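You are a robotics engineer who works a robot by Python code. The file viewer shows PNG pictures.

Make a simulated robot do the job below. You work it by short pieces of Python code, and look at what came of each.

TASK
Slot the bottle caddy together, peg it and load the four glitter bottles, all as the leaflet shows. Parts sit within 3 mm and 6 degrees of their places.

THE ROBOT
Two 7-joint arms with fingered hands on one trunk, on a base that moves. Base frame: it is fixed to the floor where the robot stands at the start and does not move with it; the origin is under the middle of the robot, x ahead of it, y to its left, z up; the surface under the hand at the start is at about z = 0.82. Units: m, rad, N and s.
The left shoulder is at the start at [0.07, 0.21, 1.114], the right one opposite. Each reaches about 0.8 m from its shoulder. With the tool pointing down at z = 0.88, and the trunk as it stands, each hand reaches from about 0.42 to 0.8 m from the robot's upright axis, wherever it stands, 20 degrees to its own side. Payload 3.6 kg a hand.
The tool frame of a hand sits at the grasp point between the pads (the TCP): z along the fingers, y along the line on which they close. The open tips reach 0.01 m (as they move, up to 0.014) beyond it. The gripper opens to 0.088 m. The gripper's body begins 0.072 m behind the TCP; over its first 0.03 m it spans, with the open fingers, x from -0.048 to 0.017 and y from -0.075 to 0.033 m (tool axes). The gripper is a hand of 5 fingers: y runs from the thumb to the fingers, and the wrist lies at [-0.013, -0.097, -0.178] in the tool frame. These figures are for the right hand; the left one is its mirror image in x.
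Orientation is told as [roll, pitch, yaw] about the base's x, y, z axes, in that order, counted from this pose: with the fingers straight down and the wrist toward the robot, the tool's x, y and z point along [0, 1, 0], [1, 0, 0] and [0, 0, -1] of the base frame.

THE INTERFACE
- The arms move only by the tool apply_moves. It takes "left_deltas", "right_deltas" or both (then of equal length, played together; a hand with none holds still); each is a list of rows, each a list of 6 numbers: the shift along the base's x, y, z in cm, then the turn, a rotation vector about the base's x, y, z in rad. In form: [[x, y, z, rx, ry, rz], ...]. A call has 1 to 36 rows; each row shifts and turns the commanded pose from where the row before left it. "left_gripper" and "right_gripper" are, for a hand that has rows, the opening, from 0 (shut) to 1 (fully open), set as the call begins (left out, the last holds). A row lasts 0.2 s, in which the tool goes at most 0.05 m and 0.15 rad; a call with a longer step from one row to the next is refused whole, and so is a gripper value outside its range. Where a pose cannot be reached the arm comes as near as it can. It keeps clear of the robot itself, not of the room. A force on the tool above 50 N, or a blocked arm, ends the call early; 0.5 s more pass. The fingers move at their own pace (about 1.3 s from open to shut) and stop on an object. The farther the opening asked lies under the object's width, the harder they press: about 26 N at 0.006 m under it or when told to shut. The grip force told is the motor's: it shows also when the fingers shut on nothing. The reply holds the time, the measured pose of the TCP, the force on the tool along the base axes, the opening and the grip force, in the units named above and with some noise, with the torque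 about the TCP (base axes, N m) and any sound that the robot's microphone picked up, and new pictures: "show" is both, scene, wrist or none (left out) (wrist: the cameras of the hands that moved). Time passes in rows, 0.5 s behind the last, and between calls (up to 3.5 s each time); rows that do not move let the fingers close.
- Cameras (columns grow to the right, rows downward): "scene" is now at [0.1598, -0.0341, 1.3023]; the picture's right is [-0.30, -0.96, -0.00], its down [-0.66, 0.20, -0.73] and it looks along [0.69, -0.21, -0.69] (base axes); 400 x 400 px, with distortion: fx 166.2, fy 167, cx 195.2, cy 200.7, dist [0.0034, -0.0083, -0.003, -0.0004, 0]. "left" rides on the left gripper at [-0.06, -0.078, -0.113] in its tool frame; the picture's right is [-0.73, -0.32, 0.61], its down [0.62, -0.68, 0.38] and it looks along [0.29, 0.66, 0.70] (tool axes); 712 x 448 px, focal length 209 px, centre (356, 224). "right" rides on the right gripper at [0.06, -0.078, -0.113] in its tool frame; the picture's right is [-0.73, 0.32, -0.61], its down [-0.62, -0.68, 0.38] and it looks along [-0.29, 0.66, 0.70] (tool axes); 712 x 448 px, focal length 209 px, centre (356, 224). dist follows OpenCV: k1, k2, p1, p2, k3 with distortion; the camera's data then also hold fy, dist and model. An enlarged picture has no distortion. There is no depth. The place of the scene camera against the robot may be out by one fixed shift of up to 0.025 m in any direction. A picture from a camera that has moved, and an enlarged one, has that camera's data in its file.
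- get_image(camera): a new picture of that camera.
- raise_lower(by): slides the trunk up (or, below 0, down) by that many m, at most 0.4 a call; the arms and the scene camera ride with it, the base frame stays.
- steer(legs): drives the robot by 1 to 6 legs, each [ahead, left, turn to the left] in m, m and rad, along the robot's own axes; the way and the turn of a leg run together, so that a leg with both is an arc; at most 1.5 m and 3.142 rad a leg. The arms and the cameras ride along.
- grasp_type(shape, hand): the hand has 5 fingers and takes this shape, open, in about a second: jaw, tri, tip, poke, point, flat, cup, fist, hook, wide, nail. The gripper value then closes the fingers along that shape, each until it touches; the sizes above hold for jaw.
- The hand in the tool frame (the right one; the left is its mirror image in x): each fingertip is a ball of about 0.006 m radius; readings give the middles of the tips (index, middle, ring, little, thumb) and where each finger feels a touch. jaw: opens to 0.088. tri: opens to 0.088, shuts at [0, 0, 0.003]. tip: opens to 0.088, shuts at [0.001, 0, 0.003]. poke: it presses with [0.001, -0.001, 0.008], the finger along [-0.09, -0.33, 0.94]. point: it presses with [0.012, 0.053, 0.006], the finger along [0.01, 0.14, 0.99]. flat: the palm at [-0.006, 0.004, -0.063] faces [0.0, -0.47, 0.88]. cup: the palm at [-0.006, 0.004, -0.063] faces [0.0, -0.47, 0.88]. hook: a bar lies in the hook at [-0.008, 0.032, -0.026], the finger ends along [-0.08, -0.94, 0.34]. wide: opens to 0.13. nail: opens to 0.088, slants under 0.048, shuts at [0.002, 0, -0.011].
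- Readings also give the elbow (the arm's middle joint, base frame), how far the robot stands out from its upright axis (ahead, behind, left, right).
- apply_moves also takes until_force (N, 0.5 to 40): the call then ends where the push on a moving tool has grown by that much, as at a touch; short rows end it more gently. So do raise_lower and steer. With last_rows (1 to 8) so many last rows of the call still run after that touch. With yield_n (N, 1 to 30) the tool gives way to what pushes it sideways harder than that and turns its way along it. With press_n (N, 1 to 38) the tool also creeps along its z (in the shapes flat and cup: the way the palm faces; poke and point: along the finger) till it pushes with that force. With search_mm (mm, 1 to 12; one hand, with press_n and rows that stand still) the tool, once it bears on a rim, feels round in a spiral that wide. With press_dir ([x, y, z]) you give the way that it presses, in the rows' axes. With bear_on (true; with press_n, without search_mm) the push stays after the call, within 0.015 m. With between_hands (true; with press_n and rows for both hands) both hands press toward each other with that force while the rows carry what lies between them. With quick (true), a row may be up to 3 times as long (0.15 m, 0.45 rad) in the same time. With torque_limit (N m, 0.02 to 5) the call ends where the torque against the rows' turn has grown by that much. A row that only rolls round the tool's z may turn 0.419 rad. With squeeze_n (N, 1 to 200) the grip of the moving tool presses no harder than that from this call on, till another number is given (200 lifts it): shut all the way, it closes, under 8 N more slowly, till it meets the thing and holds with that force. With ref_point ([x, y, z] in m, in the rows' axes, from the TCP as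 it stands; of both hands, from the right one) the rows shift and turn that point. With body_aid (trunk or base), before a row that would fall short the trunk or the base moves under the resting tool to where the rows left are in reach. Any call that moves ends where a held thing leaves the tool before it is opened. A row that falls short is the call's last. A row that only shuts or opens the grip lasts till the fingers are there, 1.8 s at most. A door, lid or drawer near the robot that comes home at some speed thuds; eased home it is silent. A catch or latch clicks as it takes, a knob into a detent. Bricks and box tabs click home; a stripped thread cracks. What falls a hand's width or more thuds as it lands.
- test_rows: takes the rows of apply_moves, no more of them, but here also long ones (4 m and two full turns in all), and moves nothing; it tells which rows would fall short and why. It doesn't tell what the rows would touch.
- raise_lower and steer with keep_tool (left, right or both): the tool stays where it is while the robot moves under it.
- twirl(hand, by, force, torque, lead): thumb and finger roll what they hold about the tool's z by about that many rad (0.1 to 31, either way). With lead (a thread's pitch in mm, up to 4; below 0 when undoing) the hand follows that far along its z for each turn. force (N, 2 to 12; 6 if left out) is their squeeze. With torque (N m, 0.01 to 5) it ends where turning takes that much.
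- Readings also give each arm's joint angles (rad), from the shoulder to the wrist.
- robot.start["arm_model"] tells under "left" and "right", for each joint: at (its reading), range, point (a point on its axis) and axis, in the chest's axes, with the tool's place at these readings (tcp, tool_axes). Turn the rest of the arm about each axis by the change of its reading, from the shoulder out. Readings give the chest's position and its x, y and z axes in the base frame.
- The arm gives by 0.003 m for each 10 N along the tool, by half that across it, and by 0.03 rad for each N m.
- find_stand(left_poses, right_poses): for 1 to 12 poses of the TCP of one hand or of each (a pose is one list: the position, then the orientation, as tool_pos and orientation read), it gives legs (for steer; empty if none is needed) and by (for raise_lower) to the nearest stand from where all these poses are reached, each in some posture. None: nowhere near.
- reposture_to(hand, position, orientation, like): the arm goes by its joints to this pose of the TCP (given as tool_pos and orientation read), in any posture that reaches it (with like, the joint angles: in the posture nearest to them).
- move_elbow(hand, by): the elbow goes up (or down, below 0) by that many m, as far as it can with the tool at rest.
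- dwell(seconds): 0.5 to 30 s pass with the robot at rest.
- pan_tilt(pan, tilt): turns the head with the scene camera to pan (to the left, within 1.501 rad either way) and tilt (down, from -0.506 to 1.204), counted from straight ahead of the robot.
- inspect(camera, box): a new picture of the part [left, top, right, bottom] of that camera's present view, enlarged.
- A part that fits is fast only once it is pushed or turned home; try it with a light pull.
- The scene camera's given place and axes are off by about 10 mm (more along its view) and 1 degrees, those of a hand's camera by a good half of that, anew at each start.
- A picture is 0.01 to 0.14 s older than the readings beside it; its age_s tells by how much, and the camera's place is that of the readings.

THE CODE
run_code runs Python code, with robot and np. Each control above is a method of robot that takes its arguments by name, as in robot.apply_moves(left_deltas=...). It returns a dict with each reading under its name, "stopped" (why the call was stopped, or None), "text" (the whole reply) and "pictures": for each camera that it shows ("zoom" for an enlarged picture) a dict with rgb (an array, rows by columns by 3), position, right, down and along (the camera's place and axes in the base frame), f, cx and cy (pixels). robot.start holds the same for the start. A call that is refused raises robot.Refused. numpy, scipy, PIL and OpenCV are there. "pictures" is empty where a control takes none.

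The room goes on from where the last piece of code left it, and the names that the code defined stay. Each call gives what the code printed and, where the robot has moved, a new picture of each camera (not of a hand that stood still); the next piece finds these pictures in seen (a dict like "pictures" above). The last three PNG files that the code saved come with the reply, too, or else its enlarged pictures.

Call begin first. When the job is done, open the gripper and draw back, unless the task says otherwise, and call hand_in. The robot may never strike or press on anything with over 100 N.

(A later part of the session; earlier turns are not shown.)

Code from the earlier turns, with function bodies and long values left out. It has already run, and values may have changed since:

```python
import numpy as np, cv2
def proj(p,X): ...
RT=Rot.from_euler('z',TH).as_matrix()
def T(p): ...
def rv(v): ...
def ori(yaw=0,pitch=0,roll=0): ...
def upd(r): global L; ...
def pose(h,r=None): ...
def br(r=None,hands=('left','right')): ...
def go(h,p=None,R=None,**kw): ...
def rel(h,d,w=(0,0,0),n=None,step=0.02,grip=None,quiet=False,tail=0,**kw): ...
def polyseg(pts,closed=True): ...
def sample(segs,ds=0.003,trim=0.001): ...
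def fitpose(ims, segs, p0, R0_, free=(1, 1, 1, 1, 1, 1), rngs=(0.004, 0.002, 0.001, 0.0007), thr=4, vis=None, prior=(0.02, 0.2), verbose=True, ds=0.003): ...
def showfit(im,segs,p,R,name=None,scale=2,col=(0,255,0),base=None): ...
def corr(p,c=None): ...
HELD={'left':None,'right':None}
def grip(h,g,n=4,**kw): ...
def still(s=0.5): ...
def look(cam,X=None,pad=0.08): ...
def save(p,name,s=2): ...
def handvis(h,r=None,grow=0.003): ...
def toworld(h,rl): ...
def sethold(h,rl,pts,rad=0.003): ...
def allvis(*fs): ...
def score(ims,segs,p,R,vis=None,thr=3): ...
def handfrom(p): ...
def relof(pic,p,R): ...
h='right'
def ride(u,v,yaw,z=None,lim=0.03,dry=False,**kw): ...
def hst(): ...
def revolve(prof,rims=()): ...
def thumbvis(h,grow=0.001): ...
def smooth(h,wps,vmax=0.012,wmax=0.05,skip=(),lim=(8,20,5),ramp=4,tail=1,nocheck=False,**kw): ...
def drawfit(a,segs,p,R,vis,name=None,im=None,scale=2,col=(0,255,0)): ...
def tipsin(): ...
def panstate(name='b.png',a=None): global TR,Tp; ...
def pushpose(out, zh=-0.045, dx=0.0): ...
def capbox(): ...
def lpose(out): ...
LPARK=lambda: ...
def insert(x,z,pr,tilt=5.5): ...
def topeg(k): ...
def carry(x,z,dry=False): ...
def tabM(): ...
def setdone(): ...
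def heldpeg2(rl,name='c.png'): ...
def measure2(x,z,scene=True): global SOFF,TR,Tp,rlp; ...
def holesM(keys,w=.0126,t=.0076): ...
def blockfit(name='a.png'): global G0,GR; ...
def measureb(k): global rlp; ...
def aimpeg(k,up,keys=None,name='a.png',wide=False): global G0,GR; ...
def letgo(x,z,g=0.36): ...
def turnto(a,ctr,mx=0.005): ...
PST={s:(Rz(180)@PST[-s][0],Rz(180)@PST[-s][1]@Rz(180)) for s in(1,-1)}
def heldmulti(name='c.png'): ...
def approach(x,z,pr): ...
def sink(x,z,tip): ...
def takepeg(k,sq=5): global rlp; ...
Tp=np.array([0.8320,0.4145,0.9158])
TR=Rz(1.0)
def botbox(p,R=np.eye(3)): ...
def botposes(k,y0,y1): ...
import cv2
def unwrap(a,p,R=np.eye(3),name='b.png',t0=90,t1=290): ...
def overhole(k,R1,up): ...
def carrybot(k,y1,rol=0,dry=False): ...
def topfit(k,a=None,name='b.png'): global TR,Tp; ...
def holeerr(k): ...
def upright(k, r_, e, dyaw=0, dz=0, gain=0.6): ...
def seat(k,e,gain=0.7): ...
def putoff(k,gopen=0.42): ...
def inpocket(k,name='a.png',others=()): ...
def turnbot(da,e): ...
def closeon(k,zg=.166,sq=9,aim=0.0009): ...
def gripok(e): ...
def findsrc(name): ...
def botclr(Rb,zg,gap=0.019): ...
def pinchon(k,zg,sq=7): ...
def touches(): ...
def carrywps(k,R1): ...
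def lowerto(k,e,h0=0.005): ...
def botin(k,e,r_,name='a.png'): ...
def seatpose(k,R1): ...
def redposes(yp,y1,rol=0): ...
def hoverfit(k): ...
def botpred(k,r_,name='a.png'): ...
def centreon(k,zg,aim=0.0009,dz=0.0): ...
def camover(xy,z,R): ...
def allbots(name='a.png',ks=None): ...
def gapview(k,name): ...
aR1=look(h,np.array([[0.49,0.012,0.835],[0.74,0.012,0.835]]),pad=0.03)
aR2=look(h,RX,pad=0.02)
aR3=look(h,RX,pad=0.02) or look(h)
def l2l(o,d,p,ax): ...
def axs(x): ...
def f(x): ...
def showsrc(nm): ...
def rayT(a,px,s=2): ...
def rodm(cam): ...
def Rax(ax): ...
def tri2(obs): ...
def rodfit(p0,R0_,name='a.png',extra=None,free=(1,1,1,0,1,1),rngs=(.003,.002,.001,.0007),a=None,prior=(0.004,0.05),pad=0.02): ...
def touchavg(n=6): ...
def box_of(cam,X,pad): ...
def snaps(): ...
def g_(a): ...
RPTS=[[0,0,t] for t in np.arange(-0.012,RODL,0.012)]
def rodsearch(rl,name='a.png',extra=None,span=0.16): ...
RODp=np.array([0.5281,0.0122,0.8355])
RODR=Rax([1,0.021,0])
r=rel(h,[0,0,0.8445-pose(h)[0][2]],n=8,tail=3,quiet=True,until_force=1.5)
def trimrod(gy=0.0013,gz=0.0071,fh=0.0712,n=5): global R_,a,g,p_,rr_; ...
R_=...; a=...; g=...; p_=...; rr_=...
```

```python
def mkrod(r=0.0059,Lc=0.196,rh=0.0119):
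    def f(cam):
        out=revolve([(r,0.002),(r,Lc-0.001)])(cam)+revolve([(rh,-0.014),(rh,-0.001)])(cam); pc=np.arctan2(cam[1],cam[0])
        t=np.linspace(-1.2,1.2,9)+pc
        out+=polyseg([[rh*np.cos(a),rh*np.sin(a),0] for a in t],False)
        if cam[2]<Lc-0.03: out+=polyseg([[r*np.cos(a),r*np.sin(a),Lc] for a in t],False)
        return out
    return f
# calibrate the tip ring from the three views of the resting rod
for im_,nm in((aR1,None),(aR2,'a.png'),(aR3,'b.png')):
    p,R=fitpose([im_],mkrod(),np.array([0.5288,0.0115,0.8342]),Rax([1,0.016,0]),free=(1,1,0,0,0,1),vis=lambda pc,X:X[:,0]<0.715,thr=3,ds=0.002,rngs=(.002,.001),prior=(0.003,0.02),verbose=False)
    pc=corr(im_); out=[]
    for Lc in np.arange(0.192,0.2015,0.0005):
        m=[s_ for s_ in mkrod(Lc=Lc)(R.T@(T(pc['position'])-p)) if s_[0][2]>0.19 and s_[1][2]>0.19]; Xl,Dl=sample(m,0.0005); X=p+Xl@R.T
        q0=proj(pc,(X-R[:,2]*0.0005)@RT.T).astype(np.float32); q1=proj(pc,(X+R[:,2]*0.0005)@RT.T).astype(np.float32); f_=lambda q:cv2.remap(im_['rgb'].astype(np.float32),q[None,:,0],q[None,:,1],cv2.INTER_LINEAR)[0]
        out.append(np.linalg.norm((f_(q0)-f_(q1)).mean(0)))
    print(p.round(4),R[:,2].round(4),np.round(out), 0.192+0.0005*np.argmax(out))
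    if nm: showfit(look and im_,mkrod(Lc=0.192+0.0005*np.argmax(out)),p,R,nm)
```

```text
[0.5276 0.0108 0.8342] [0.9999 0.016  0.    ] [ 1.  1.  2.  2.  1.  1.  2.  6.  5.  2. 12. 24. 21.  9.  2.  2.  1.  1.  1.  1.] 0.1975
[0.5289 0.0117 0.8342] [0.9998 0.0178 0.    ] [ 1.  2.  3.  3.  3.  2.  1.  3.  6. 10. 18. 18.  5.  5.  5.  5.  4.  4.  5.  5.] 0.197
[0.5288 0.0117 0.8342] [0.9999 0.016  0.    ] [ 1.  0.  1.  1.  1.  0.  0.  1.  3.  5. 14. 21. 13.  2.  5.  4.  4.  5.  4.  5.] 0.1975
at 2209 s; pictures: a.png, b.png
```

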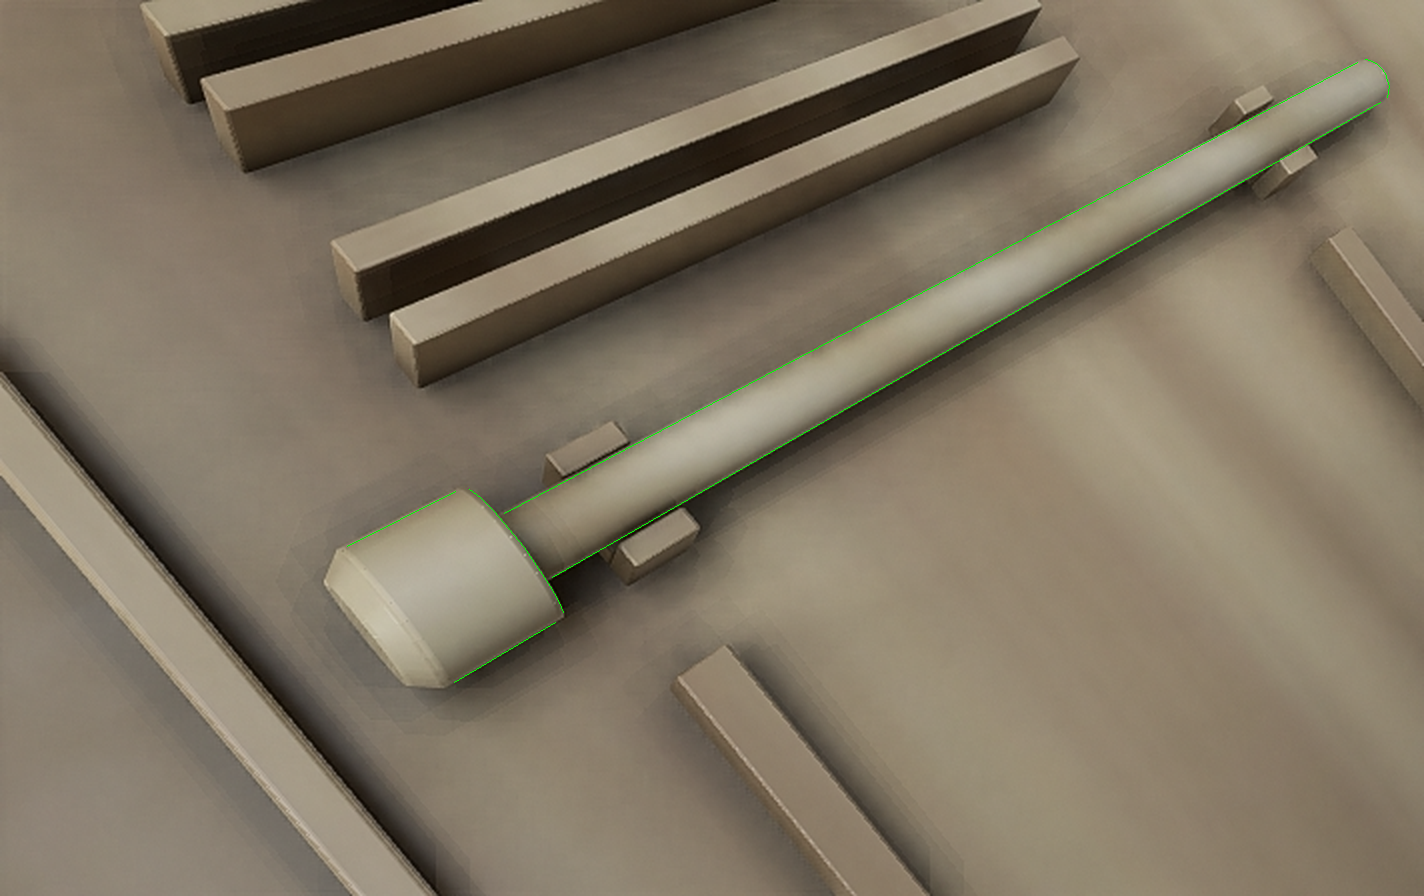

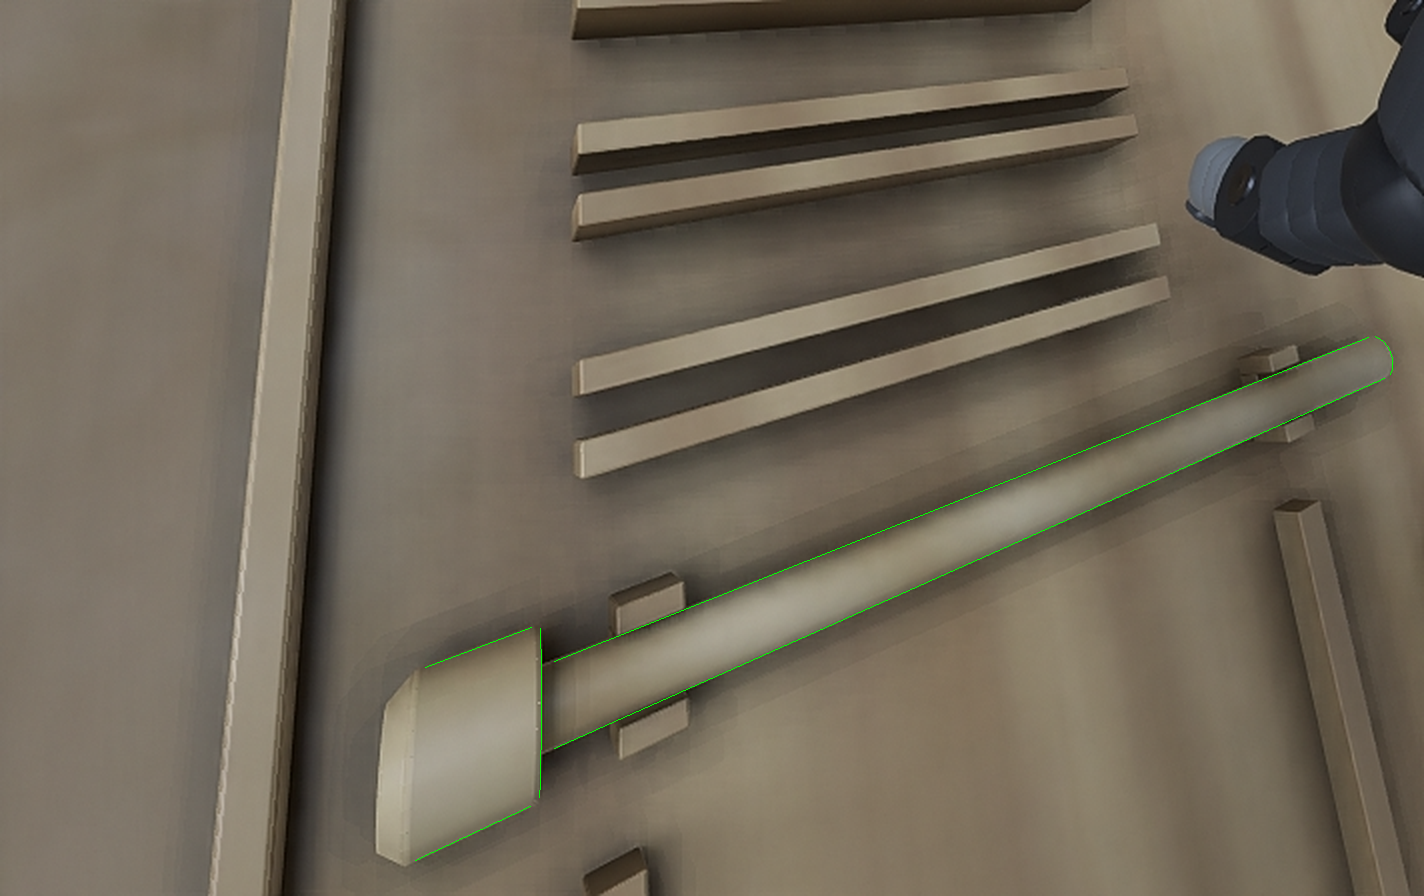

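```python
RODM=mkrod(Lc=0.1974); RODL=0.199; FH=0.072
def rodtrack(rl,name='a.png',extra=None,a=None,fh=None,X=None,pad=0.025):
    fh=FH if fh is None else fh; pw,Rw=toworld(h,rl)
    a=a or look(h,np.array([pw+Rw[:,2]*t for t in(-0.02,RODL+0.005)]+list(X if X is not None else [])),pad=pad) or look(h); hp_,hR_=handfrom(a); vis=allvis(handvis(h),thumbvis(h),*(extra or [])); best=None
    g=rl[0]+rl[1][:,2]*fh
    for dy,dz in sorted([(y_,z_) for y_ in(-.06,-.03,0,.03,.06) for z_ in(-.05,-.025,0,.025,.05)],key=lambda t:np.hypot(*t)):
        R1=rv([0,dy,dz])@rl[1]; p1=g-R1[:,2]*fh
        p,R=fitpose([a],RODM,hp_+hR_@p1,hR_@R1,vis=vis,thr=3,ds=0.0015,rngs=(.003,.002,.001,.0007),prior=(0.003,0.04),verbose=False); s=score([a],RODM,p,R,vis,3)
        st=score([a],RODM,p,R,lambda pc,X_:vis(pc,X_)&((X_-p)@R[:,2]>0.1965),3); q=s[0]/max(s[1],1)+0.3*st[0]/max(st[1],1)
        if best is None or q>best[0]: best=(q,s,st,p,R)
        if q>1.1: break
    q,s,st,p,R=best; r_=relof(a,p,R); ax=r_[1][:,2]; t=-r_[0][0]/ax[0]
    if name: drawfit(a,RODM,p,R,vis,name)
    print('  rod',s,st,'dir',R[:,2].round(3),'tip',(p+R[:,2]*RODL).round(4),'| tool: pinch',((r_[0]+ax*t)*1000).round(1)[1:],'from head',round(t*1000,1),'axis',ax.round(3))
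    return p,R,r_,a,q
RR=(np.array([0.072,0.0005,0.007]),Rax([-1,0.01,0.0]))
for i in range(2): p_,R_,RR,a,q=rodtrack(RR); still(2)
```

```text
rod (96, 104) (7, 8) dir [ 0.999  0.052 -0.007] tip [0.7258 0.02   0.8457] | tool: pinch [-0.1  6.1] from head 71.8 axis [-1.     0.029  0.007]
  rod (99, 107) (8, 8) dir [ 1.    -0.007 -0.013] tip [0.7256 0.0134 0.8447] | tool: pinch [0.7 6.4] from head 72.2 axis [-1.    -0.03   0.005]
at 2213 s; pictures: scene, a.png
```

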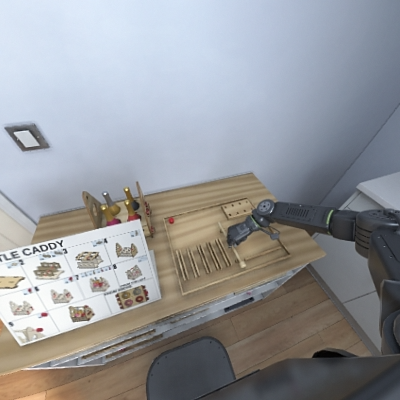

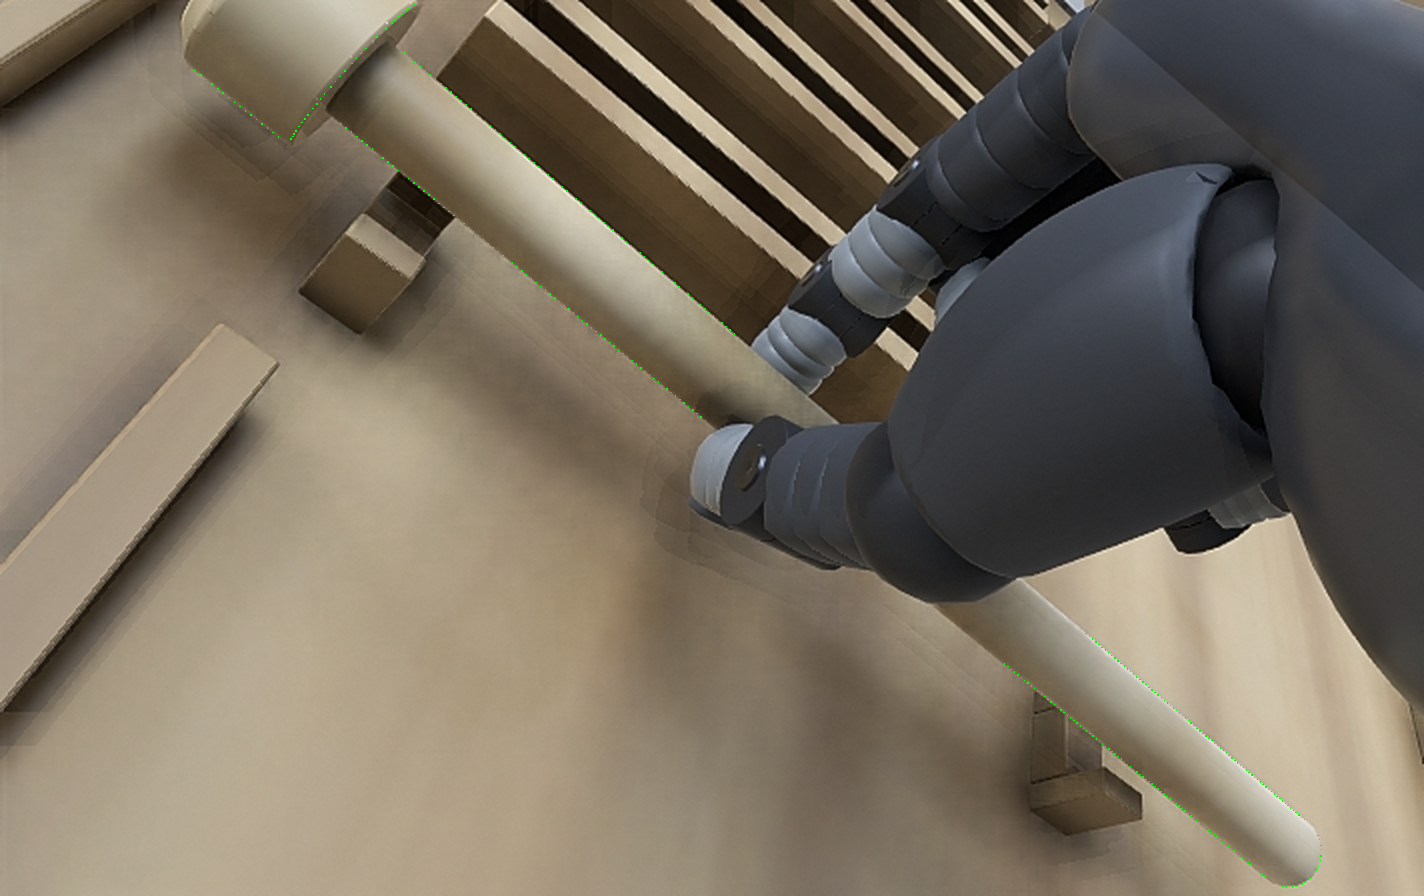

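```python
for i in range(10):
    still(0.5); print(L['time'],L[h+'_finger_gap'],L[h+'_gripper_force'],end=''); p_,R_,RR,a,q=rodtrack(RR,None)
```

```text
2213.3 0.0061 4.9  rod (94, 102) (7, 8) dir [0.997 0.073 0.011] tip [0.7259 0.0236 0.8474] | tool: pinch [0.7 6.8] from head 71.4 axis [-0.999  0.053 -0.007]
2213.9 0.0072 5.1  rod (94, 102) (7, 8) dir [0.997 0.072 0.006] tip [0.7259 0.0235 0.8472] | tool: pinch [0.8 6.4] from head 71.4 axis [-0.999  0.051 -0.002]
2214.4 0.0073 5.1  rod (94, 104) (8, 8) dir [ 1.     0.021 -0.01 ] tip [0.7258 0.0167 0.8452] | tool: pinch [0.5 6.3] from head 71.9 axis [-1.    -0.001  0.006]
2214.9 0.0073 4.8  rod (98, 105) (8, 8) dir [ 1.     0.017 -0.01 ] tip [0.7258 0.0163 0.8452] | tool: pinch [0.5 6.3] from head 71.9 axis [-1.    -0.005  0.005]
2215.4 0.0073 5.2  rod (98, 105) (8, 8) dir [ 1.     0.017 -0.01 ] tip [0.7257 0.0162 0.8453] | tool: pinch [0.5 6.3] from head 72.0 axis [-1.    -0.006  0.005]
2215.9 0.0073 4.8  rod (98, 105) (8, 8) dir [ 1.     0.017 -0.01 ] tip [0.7257 0.0162 0.8453] | tool: pinch [0.5 6.3] from head 72.0 axis [-1.    -0.006  0.005]
2216.4 0.0075 5.4  rod (98, 103) (7, 8) dir [ 0.997  0.076 -0.005] tip [0.7253 0.0237 0.8455] | tool: pinch [0.4 6.7] from head 72.1 axis [-0.999  0.053  0.009]
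2216.9 0.0075 5.6  rod (93, 101) (8, 8) dir [ 0.995  0.095 -0.003] tip [0.7251 0.0261 0.8456] | tool: pinch [0.4 6.7] from head 72.1 axis [-0.997  0.073  0.01 ]
2217.4 0.0075 5.4  rod (93, 101) (7, 8) dir [ 0.995  0.096 -0.003] tip [0.7251 0.0261 0.8456] | tool: pinch [0.4 6.7] from head 72.0 axis [-0.997  0.073  0.011]
2217.9 0.0076 5.0  rod (95, 102) (8, 8) dir [ 0.998  0.068 -0.012] tip [0.7251 0.0225 0.8446] | tool: pinch [0.2 6.6] from head 72.3 axis [-0.999  0.045  0.015]
at 2218 s; pictures: scene, 3418_zoom.png, 3421_zoom.png, 3424_zoom.png
```

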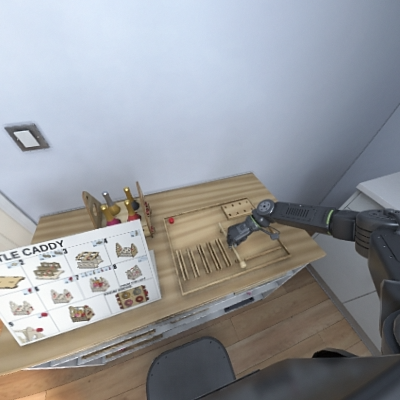

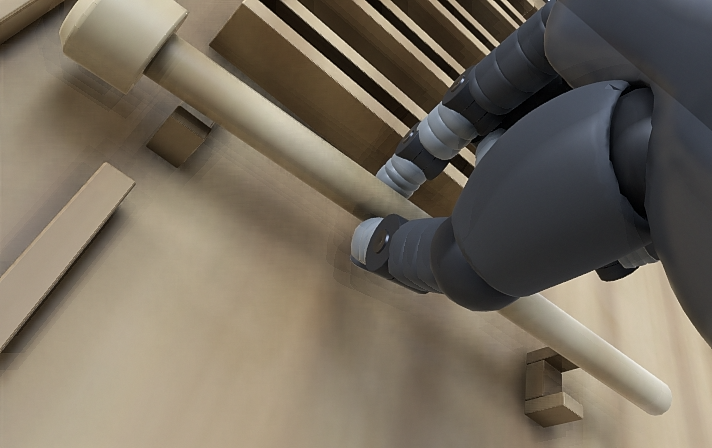

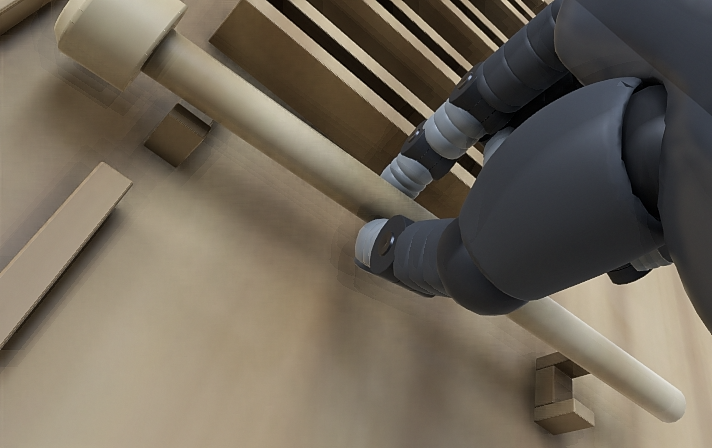

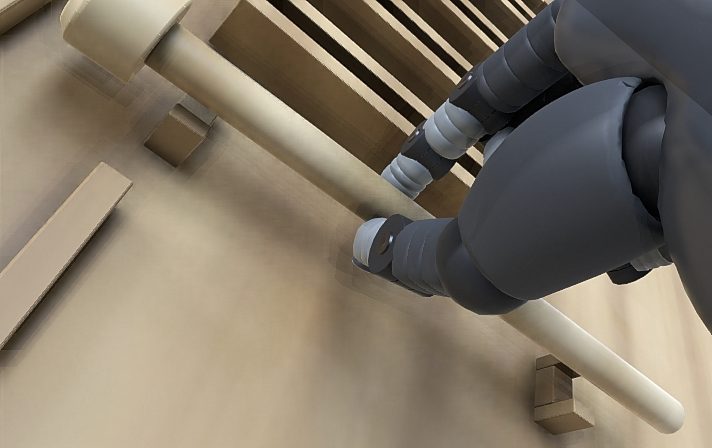

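```python
import io,contextlib
def jit(n=10,dt=0.5):
    global p_,R_,RR,a
    out=[]
    for i in range(n):
        still(dt)
        with contextlib.redirect_stdout(io.StringIO()): p_,R_,RR,a,q=rodtrack(RR,'a.png' if i==n-1 else None)
        ax=RR[1][:,2]; out.append([ax[1]*127,ax[2]*127,(RR[0]+ax*FH)[2]*1000,L[h+'_finger_gap']*1000,L[h+'_gripper_force']])
    print(np.array(out).T.round(1))
grip(h,0.0,n=3,squeeze_n=2.5,quiet=True); jit(12); print(touches())
grip(h,0.0,n=3,squeeze_n=8,quiet=True); jit(12); print(touches())
```

```text
[[-2.3 -2.4 -2.4 -2.4 -2.4 -2.4 -2.4 -0.2  9.6  9.7  9.6  5.2]
 [ 0.  -0.2 -0.2 -0.1 -0.1 -0.2 -0.1 -0.1  0.2  0.3  0.4  0.3]
 [ 6.6  6.8  6.8  6.8  6.8  6.8  6.8  6.6  6.2  6.1  6.1  6.2]
 [ 5.3  5.3  5.3  5.3  5.3  5.3  5.3  6.5  7.1  7.1  7.1  6.5]
 [ 2.1  2.5  2.9  2.5  2.9  2.5  2.4  2.9  2.3  2.5  1.8  2.6]]
[[0.0005, 0.0048, 0.003], None, None, None, [-0.0008, -0.0063, 0.0032]]
[[3.7 3.7 3.7 3.7 3.6 3.7 3.7 3.7 3.7 3.6 3.7 3.7]
 [0.9 0.9 0.9 0.9 0.9 0.9 0.9 0.9 1.  0.9 0.9 0.9]
 [5.9 5.9 5.9 5.9 5.9 5.9 5.9 5.9 5.9 5.9 5.9 5.9]
 [6.9 6.9 6.9 6.9 6.9 6.9 6.9 6.9 6.9 6.9 6.9 6.9]
 [8.3 7.4 7.7 8.1 8.3 8.5 8.2 8.5 8.2 7.7 7.7 7.9]]
[[0.0019, 0.0052, 0.0031], None, None, None, [0.0008, -0.0067, 0.0033]]
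at 2232 s; pictures: scene, a.png
```

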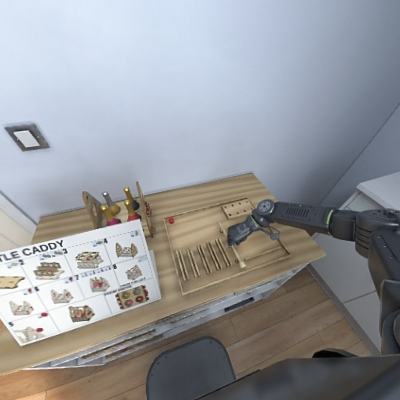

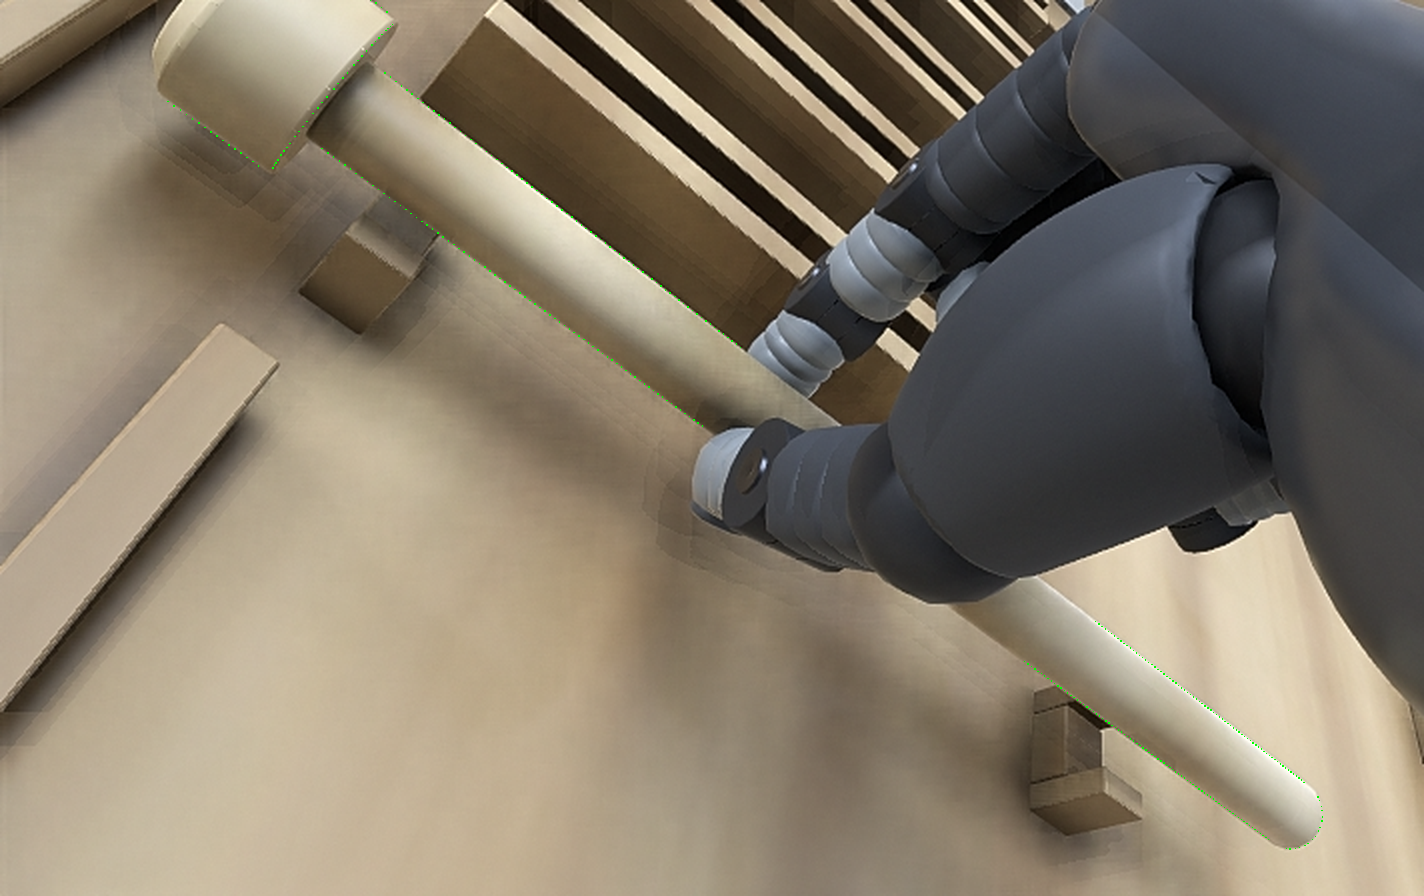

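```python
for i in range(2):
    p0=pose(h)[0]; smooth(h,[(p0+[0.008,0,0.006],None),(p0+[-0.004,0.001,0.002],None),(p0,None)],nocheck=True,ramp=3); jit(4,1.5)
touchavg(3)
```

```text
[[3.6 3.6 3.6 3.7]
 [0.9 0.9 0.9 0.9]
 [5.9 5.9 5.9 5.9]
 [6.9 6.9 6.9 6.9]
 [8.2 8.1 8.2 7.6]]
[[ 2.7 -2.  -0.5 -0.3]
 [ 1.5  1.4  0.3  0.6]
 [ 6.   6.3  6.   5.8]
 [ 7.8  8.   9.   9. ]
 [ 8.3  7.7  7.4  7.8]]
  finger 0 touch [0.9 6.  2.9] tip [1.4 9.4 2.6]
  finger 1 touch [nan nan nan] tip [ -6.9  -1.7 -49.2]
  finger 4 touch [ 0.8 -5.9  2.3] tip [ 1.2 -9.9  2.5]
  F [-0.03  0.13 -0.12] gap 0.009 gf 8.4
at 2254 s; pictures: scene, a.png
```

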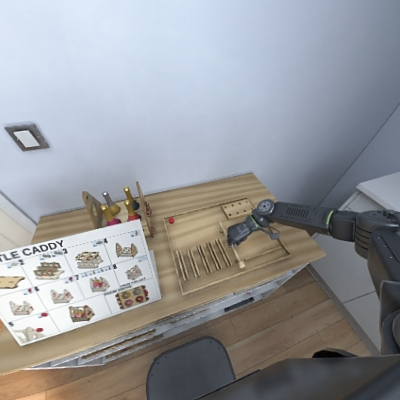

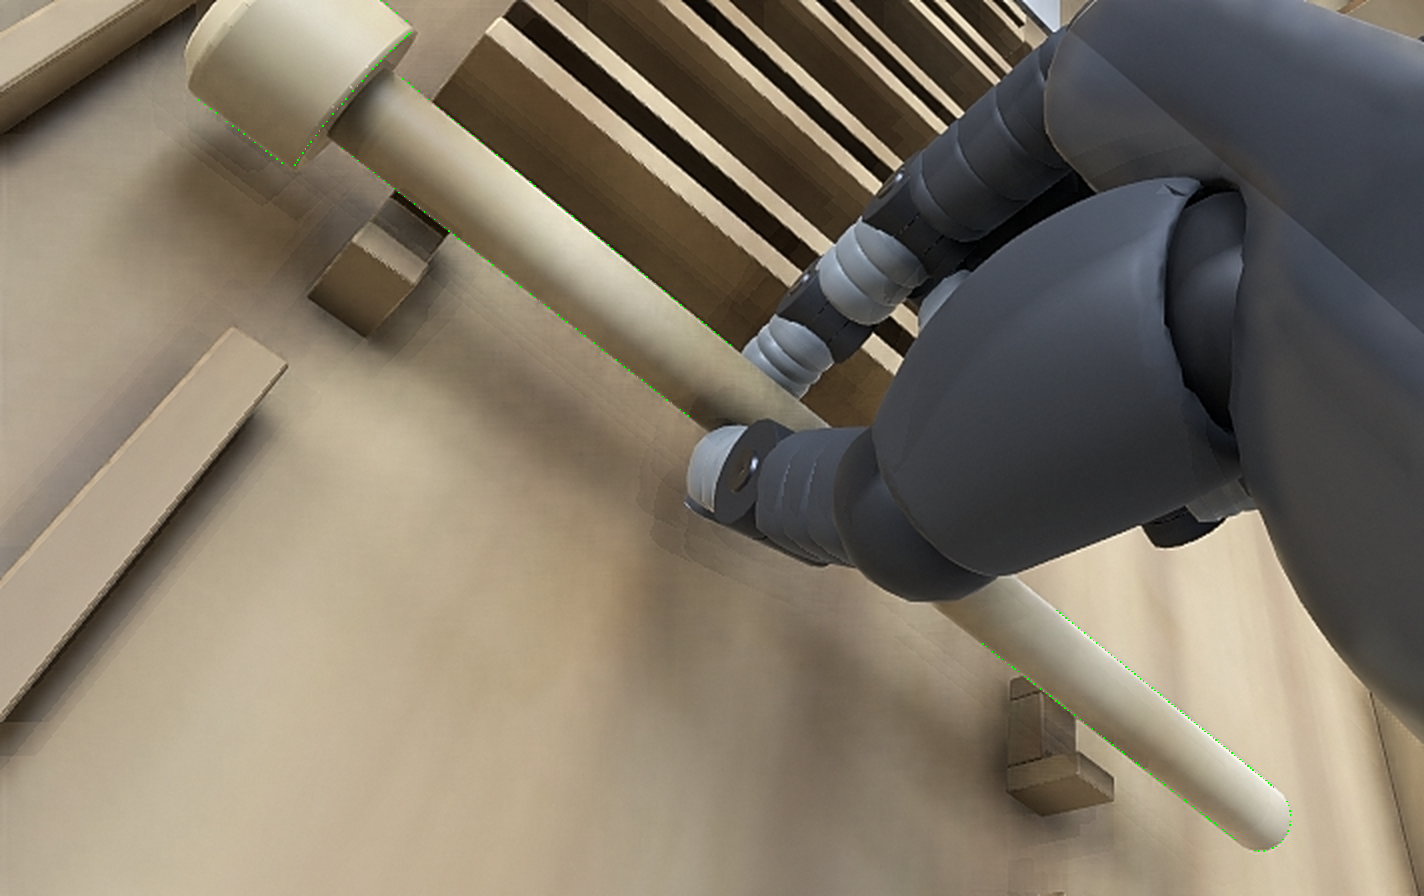

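```python
sethold(h,RR,RPTS,rad=0.010); HELD[h][:2,3]=0.015
def rodok(): 
    ax=RR[1][:,2]; g=RR[0]+ax*(-RR[0][0]/ax[0]); return abs(ax[2])<0.05 and 0.0045<g[2]<0.008
p0=pose(h)[0]
smooth(h,(p0+[0,0,0.05],None),nocheck=True,vmax=0.01)
smooth(h,[(np.array([0.67,0.05,0.94]),ori(45,-5,0)),(np.array([0.72,0.10,0.96]),ori(5,0,0))],vmax=0.015,wmax=0.07)
p_,R_,RR,a,q=rodtrack(RR); print(touches(),rodok()); ride(0.152,0.50,20,1.39,dry=True)
```

```text
check {'hand': (56, 'rail', 23), 'arm': (192, 'tray'), 'held': (49, 'rail'), 'margin': 0.44, 'err': 0.0001, 'q': array([ 1.17,  0.88, -1.56,  1.81,  0.66, -0.97,  1.12])} 
  rod (85, 103) (8, 8) dir [ 0.118 -0.993 -0.003] tip [ 0.7356 -0.0225  0.9545] | tool: pinch [-0.2  6.1] from head 71.9 axis [-0.999  0.032  0.002]
[[0.0008, 0.0044, 0.0037], None, None, None, [-0.0007, -0.0065, 0.004]] True
ride ((0.014813890504498507, 'red'), ('z', 't', 'r'))
at 2264 s; pictures: scene, right, a.png
```

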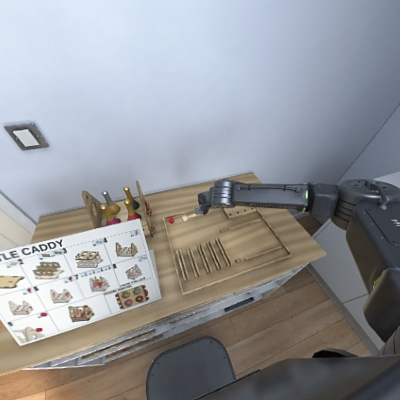

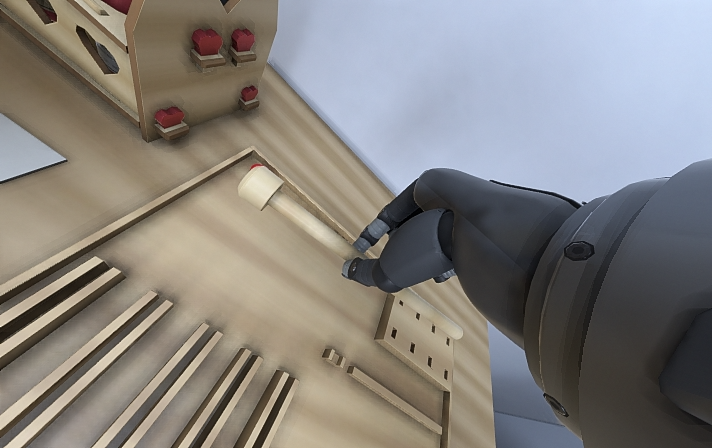

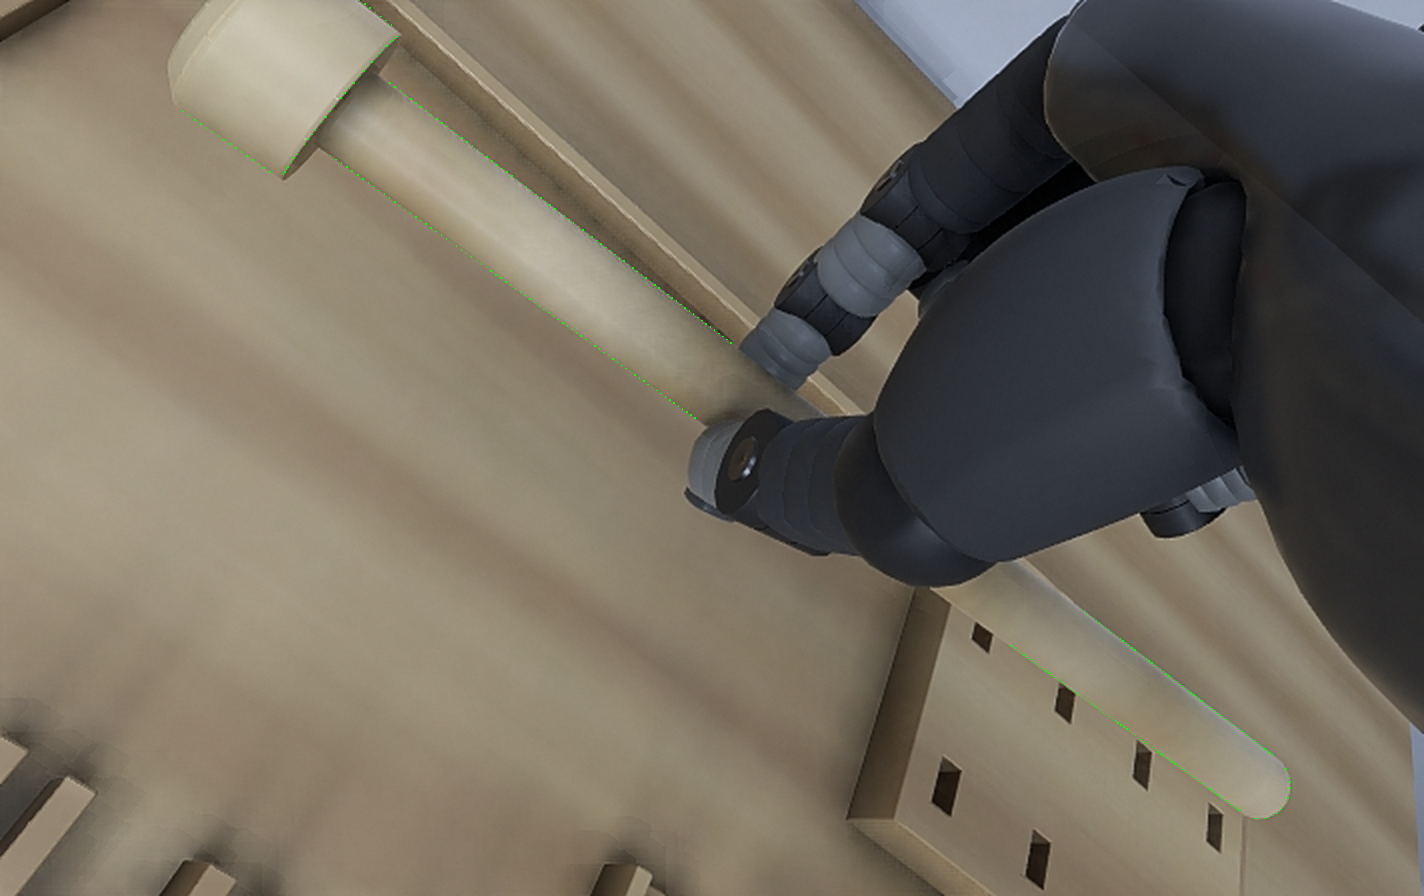

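```python
smooth(h,(np.array([0.735,0.10,1.07]),ori(2,0,0)),vmax=0.015)
ride(0.152,0.50,20,1.39,lim=0.05); br()
p_,R_,RR,a,q=rodtrack(RR); print(touches(),rodok())
```

```text
check {'hand': (127, 'tray', 39), 'arm': (209, 'leaf'), 'held': (111, 'block'), 'margin': 0.24, 'err': 0.0002, 'q': array([ 1.4 ,  0.9 , -1.5 ,  1.87,  0.9 , -1.17,  1.05])} 
ride ((0.07844857628468889, 'ER'), ('z', 't', 'r'))
t=2272.0 stop=None baseT=(0.155,0.495,20.5) chest_z=1.391
 right: p=[0.7522 0.5131 1.1615] ypr=[22.5 -0.1 -0.3] F=[0.4 0.7 0.5] M=[-0.04  0.01  0.02] gap=0.0079 gf=8.1 el=[0.566 0.189 1.353] q=[ 1.39  0.9  -1.51  1.88  0.88 -1.17  1.06]
  | right_touch: [[0.0007, 0.0061, 0.0029], -, -, -, [0.0013, -0.0059, 0.0024]]
  | stops so far: 1
t=2272.0 stop=None baseT=(0.155,0.495,20.5) chest_z=1.391
 left: p=[0.4799 1.0467 1.6213] ypr=[ 20.  -50.2  15.4] F=[-0.2  0.6  0.6] M=[-0.02  0.01 -0.02] gap=0.0141 gf=0.1 el=[0.096 1.015 1.466] q=[ 2.53  1.35 -1.67  1.95  0.99 -1.15  0.63]
 right: p=[0.7522 0.5131 1.1615] ypr=[22.5 -0.1 -0.3] F=[0.4 0.7 0.5] M=[-0.04  0.01  0.02] gap=0.0079 gf=8.1 el=[0.566 0.189 1.353] q=[ 1.39  0.9  -1.51  1.88  0.88 -1.17  1.06]
  | right_touch: [[0.0007, 0.0061, 0.0029], -, -, -, [0.0013, -0.0059, 0.0024]]
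  | stops so far: 1
  rod (95, 107) (8, 8) dir [ 0.39  -0.921 -0.001] tip [0.8009 0.3968 1.1535] | tool: pinch [0.6 6.5] from head 72.3 axis [-1.     0.008  0.006]
[[0.0007, 0.0061, 0.0029], None, None, None, [0.0013, -0.0059, 0.0024]] True
at 2272 s; pictures: scene, right, left, a.png
```

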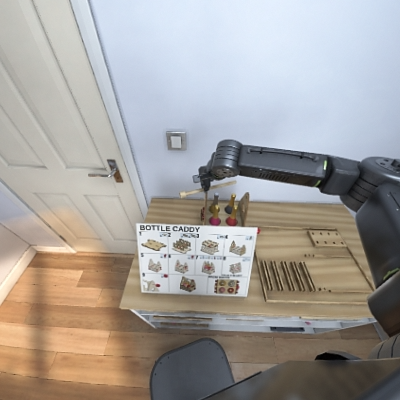

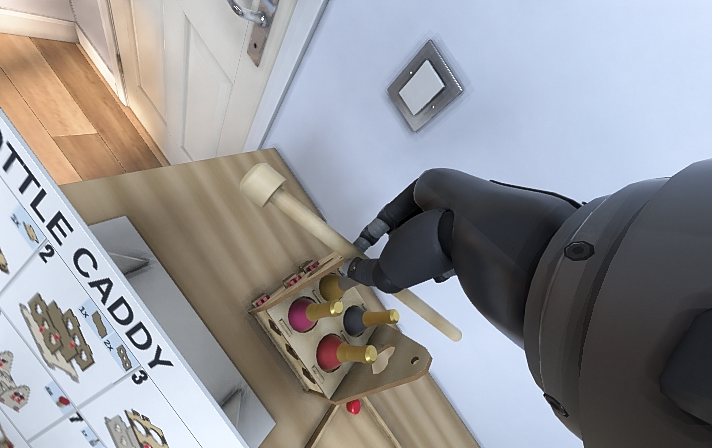

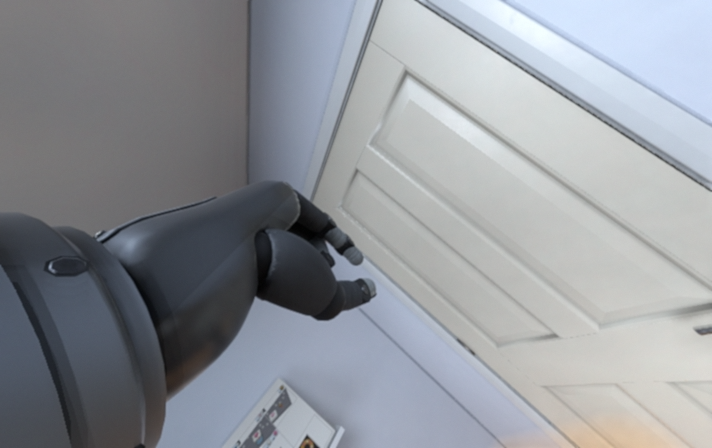

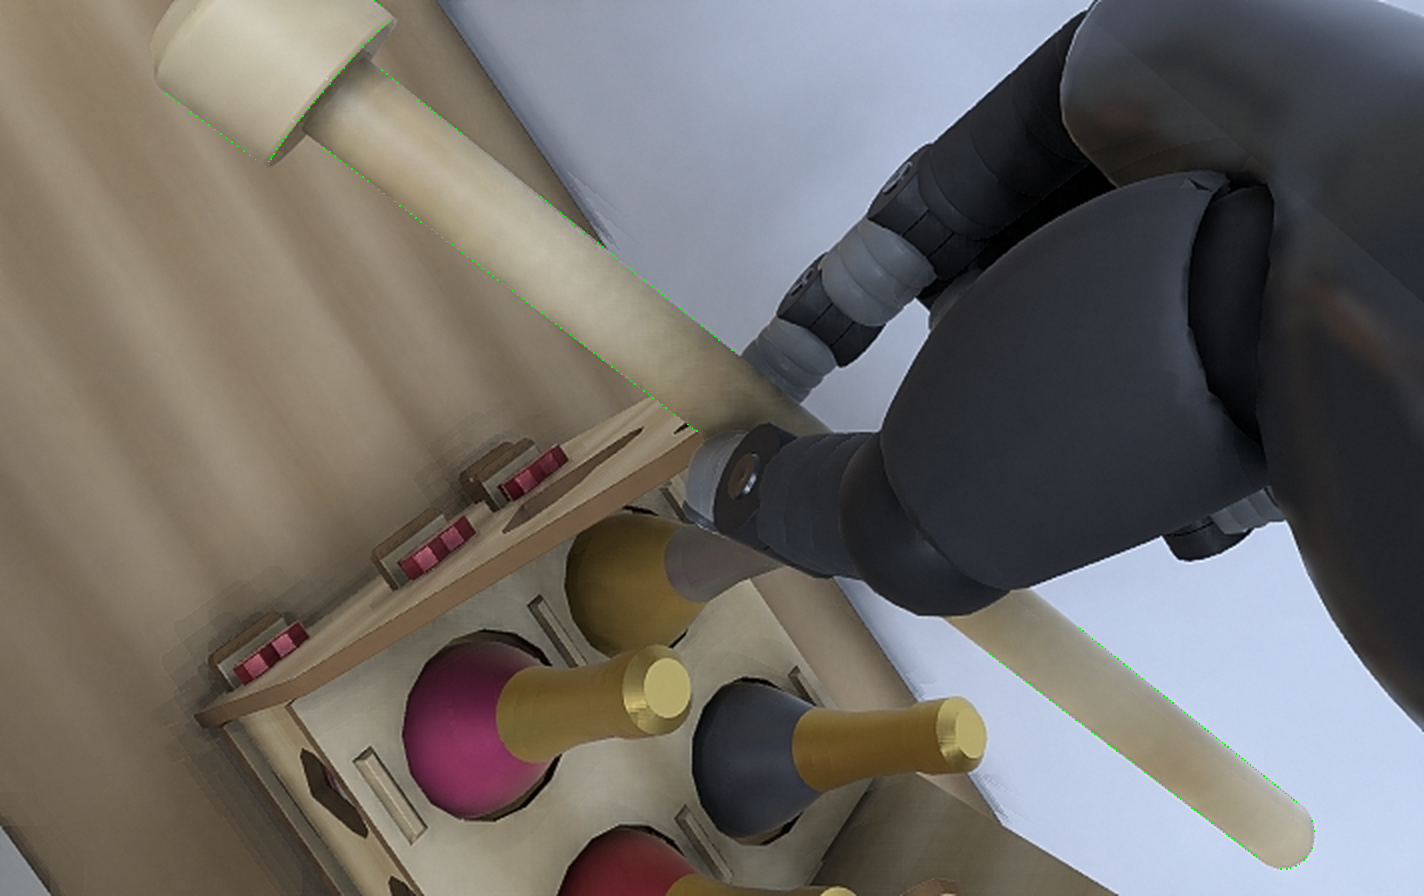

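```python
showsrc('panstate'); showsrc('updcaddy'); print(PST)
a=look(h,np.array([Tp+TR@[x_,y_,0] for x_ in(-.08,.08) for y_ in(-.085,.085)]),pad=0.02); topfit('red',a,'b.png')
Ri=ori(1.1,0,0)
smooth(h,[(np.array([0.828,0.67,1.15]),Ri),(np.array([0.828,0.67,1.075]),Ri)],vmax=0.015,wmax=0.07)
p_,R_,RR,a,q=rodtrack(RR); print(touches(),rodok())
aL=look(h,np.array([Tp+TR@[x_,0.09,z_] for x_ in(-.06,.06) for z_ in(0.0,0.155)]),pad=0.01); save(aL,'c.png',2)
```

```text
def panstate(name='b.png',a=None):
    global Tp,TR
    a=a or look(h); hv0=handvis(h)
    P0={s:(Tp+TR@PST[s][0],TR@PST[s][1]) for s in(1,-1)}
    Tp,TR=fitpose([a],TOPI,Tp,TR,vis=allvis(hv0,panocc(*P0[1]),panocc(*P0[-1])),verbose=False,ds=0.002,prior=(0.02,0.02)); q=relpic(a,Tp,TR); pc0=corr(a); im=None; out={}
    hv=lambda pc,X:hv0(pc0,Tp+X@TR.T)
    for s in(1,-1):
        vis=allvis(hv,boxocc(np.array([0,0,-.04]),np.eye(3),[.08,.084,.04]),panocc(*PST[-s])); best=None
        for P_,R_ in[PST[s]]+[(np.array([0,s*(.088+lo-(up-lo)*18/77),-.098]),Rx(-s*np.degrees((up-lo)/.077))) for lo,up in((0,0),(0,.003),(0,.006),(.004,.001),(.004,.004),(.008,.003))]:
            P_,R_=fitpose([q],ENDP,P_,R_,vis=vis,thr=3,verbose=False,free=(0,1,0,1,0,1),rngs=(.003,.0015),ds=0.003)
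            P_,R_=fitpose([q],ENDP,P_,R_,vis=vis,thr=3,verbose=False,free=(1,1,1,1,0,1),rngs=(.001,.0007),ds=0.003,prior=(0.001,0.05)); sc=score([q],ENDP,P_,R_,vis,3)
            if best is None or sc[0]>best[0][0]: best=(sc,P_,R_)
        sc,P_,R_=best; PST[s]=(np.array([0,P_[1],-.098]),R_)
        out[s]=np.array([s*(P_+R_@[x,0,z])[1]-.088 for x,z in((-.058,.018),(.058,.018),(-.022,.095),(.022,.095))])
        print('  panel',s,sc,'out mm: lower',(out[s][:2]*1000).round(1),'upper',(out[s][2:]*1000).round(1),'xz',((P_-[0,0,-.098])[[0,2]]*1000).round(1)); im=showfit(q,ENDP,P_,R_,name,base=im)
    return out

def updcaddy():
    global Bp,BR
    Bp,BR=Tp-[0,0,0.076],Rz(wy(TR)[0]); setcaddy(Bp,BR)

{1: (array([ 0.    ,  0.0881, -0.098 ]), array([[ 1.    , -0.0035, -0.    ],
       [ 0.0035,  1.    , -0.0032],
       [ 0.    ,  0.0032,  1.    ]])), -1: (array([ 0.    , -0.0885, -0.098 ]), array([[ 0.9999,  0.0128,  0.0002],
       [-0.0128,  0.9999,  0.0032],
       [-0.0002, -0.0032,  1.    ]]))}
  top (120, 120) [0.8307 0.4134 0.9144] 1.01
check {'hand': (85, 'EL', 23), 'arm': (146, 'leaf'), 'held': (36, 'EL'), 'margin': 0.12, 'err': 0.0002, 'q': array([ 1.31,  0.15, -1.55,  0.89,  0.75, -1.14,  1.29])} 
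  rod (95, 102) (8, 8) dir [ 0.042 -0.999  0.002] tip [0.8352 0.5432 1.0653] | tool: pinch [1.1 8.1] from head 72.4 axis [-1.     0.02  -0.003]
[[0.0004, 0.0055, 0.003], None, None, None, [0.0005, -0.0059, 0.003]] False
at 2278 s; pictures: scene, right, b.png, a.png, c.png
```

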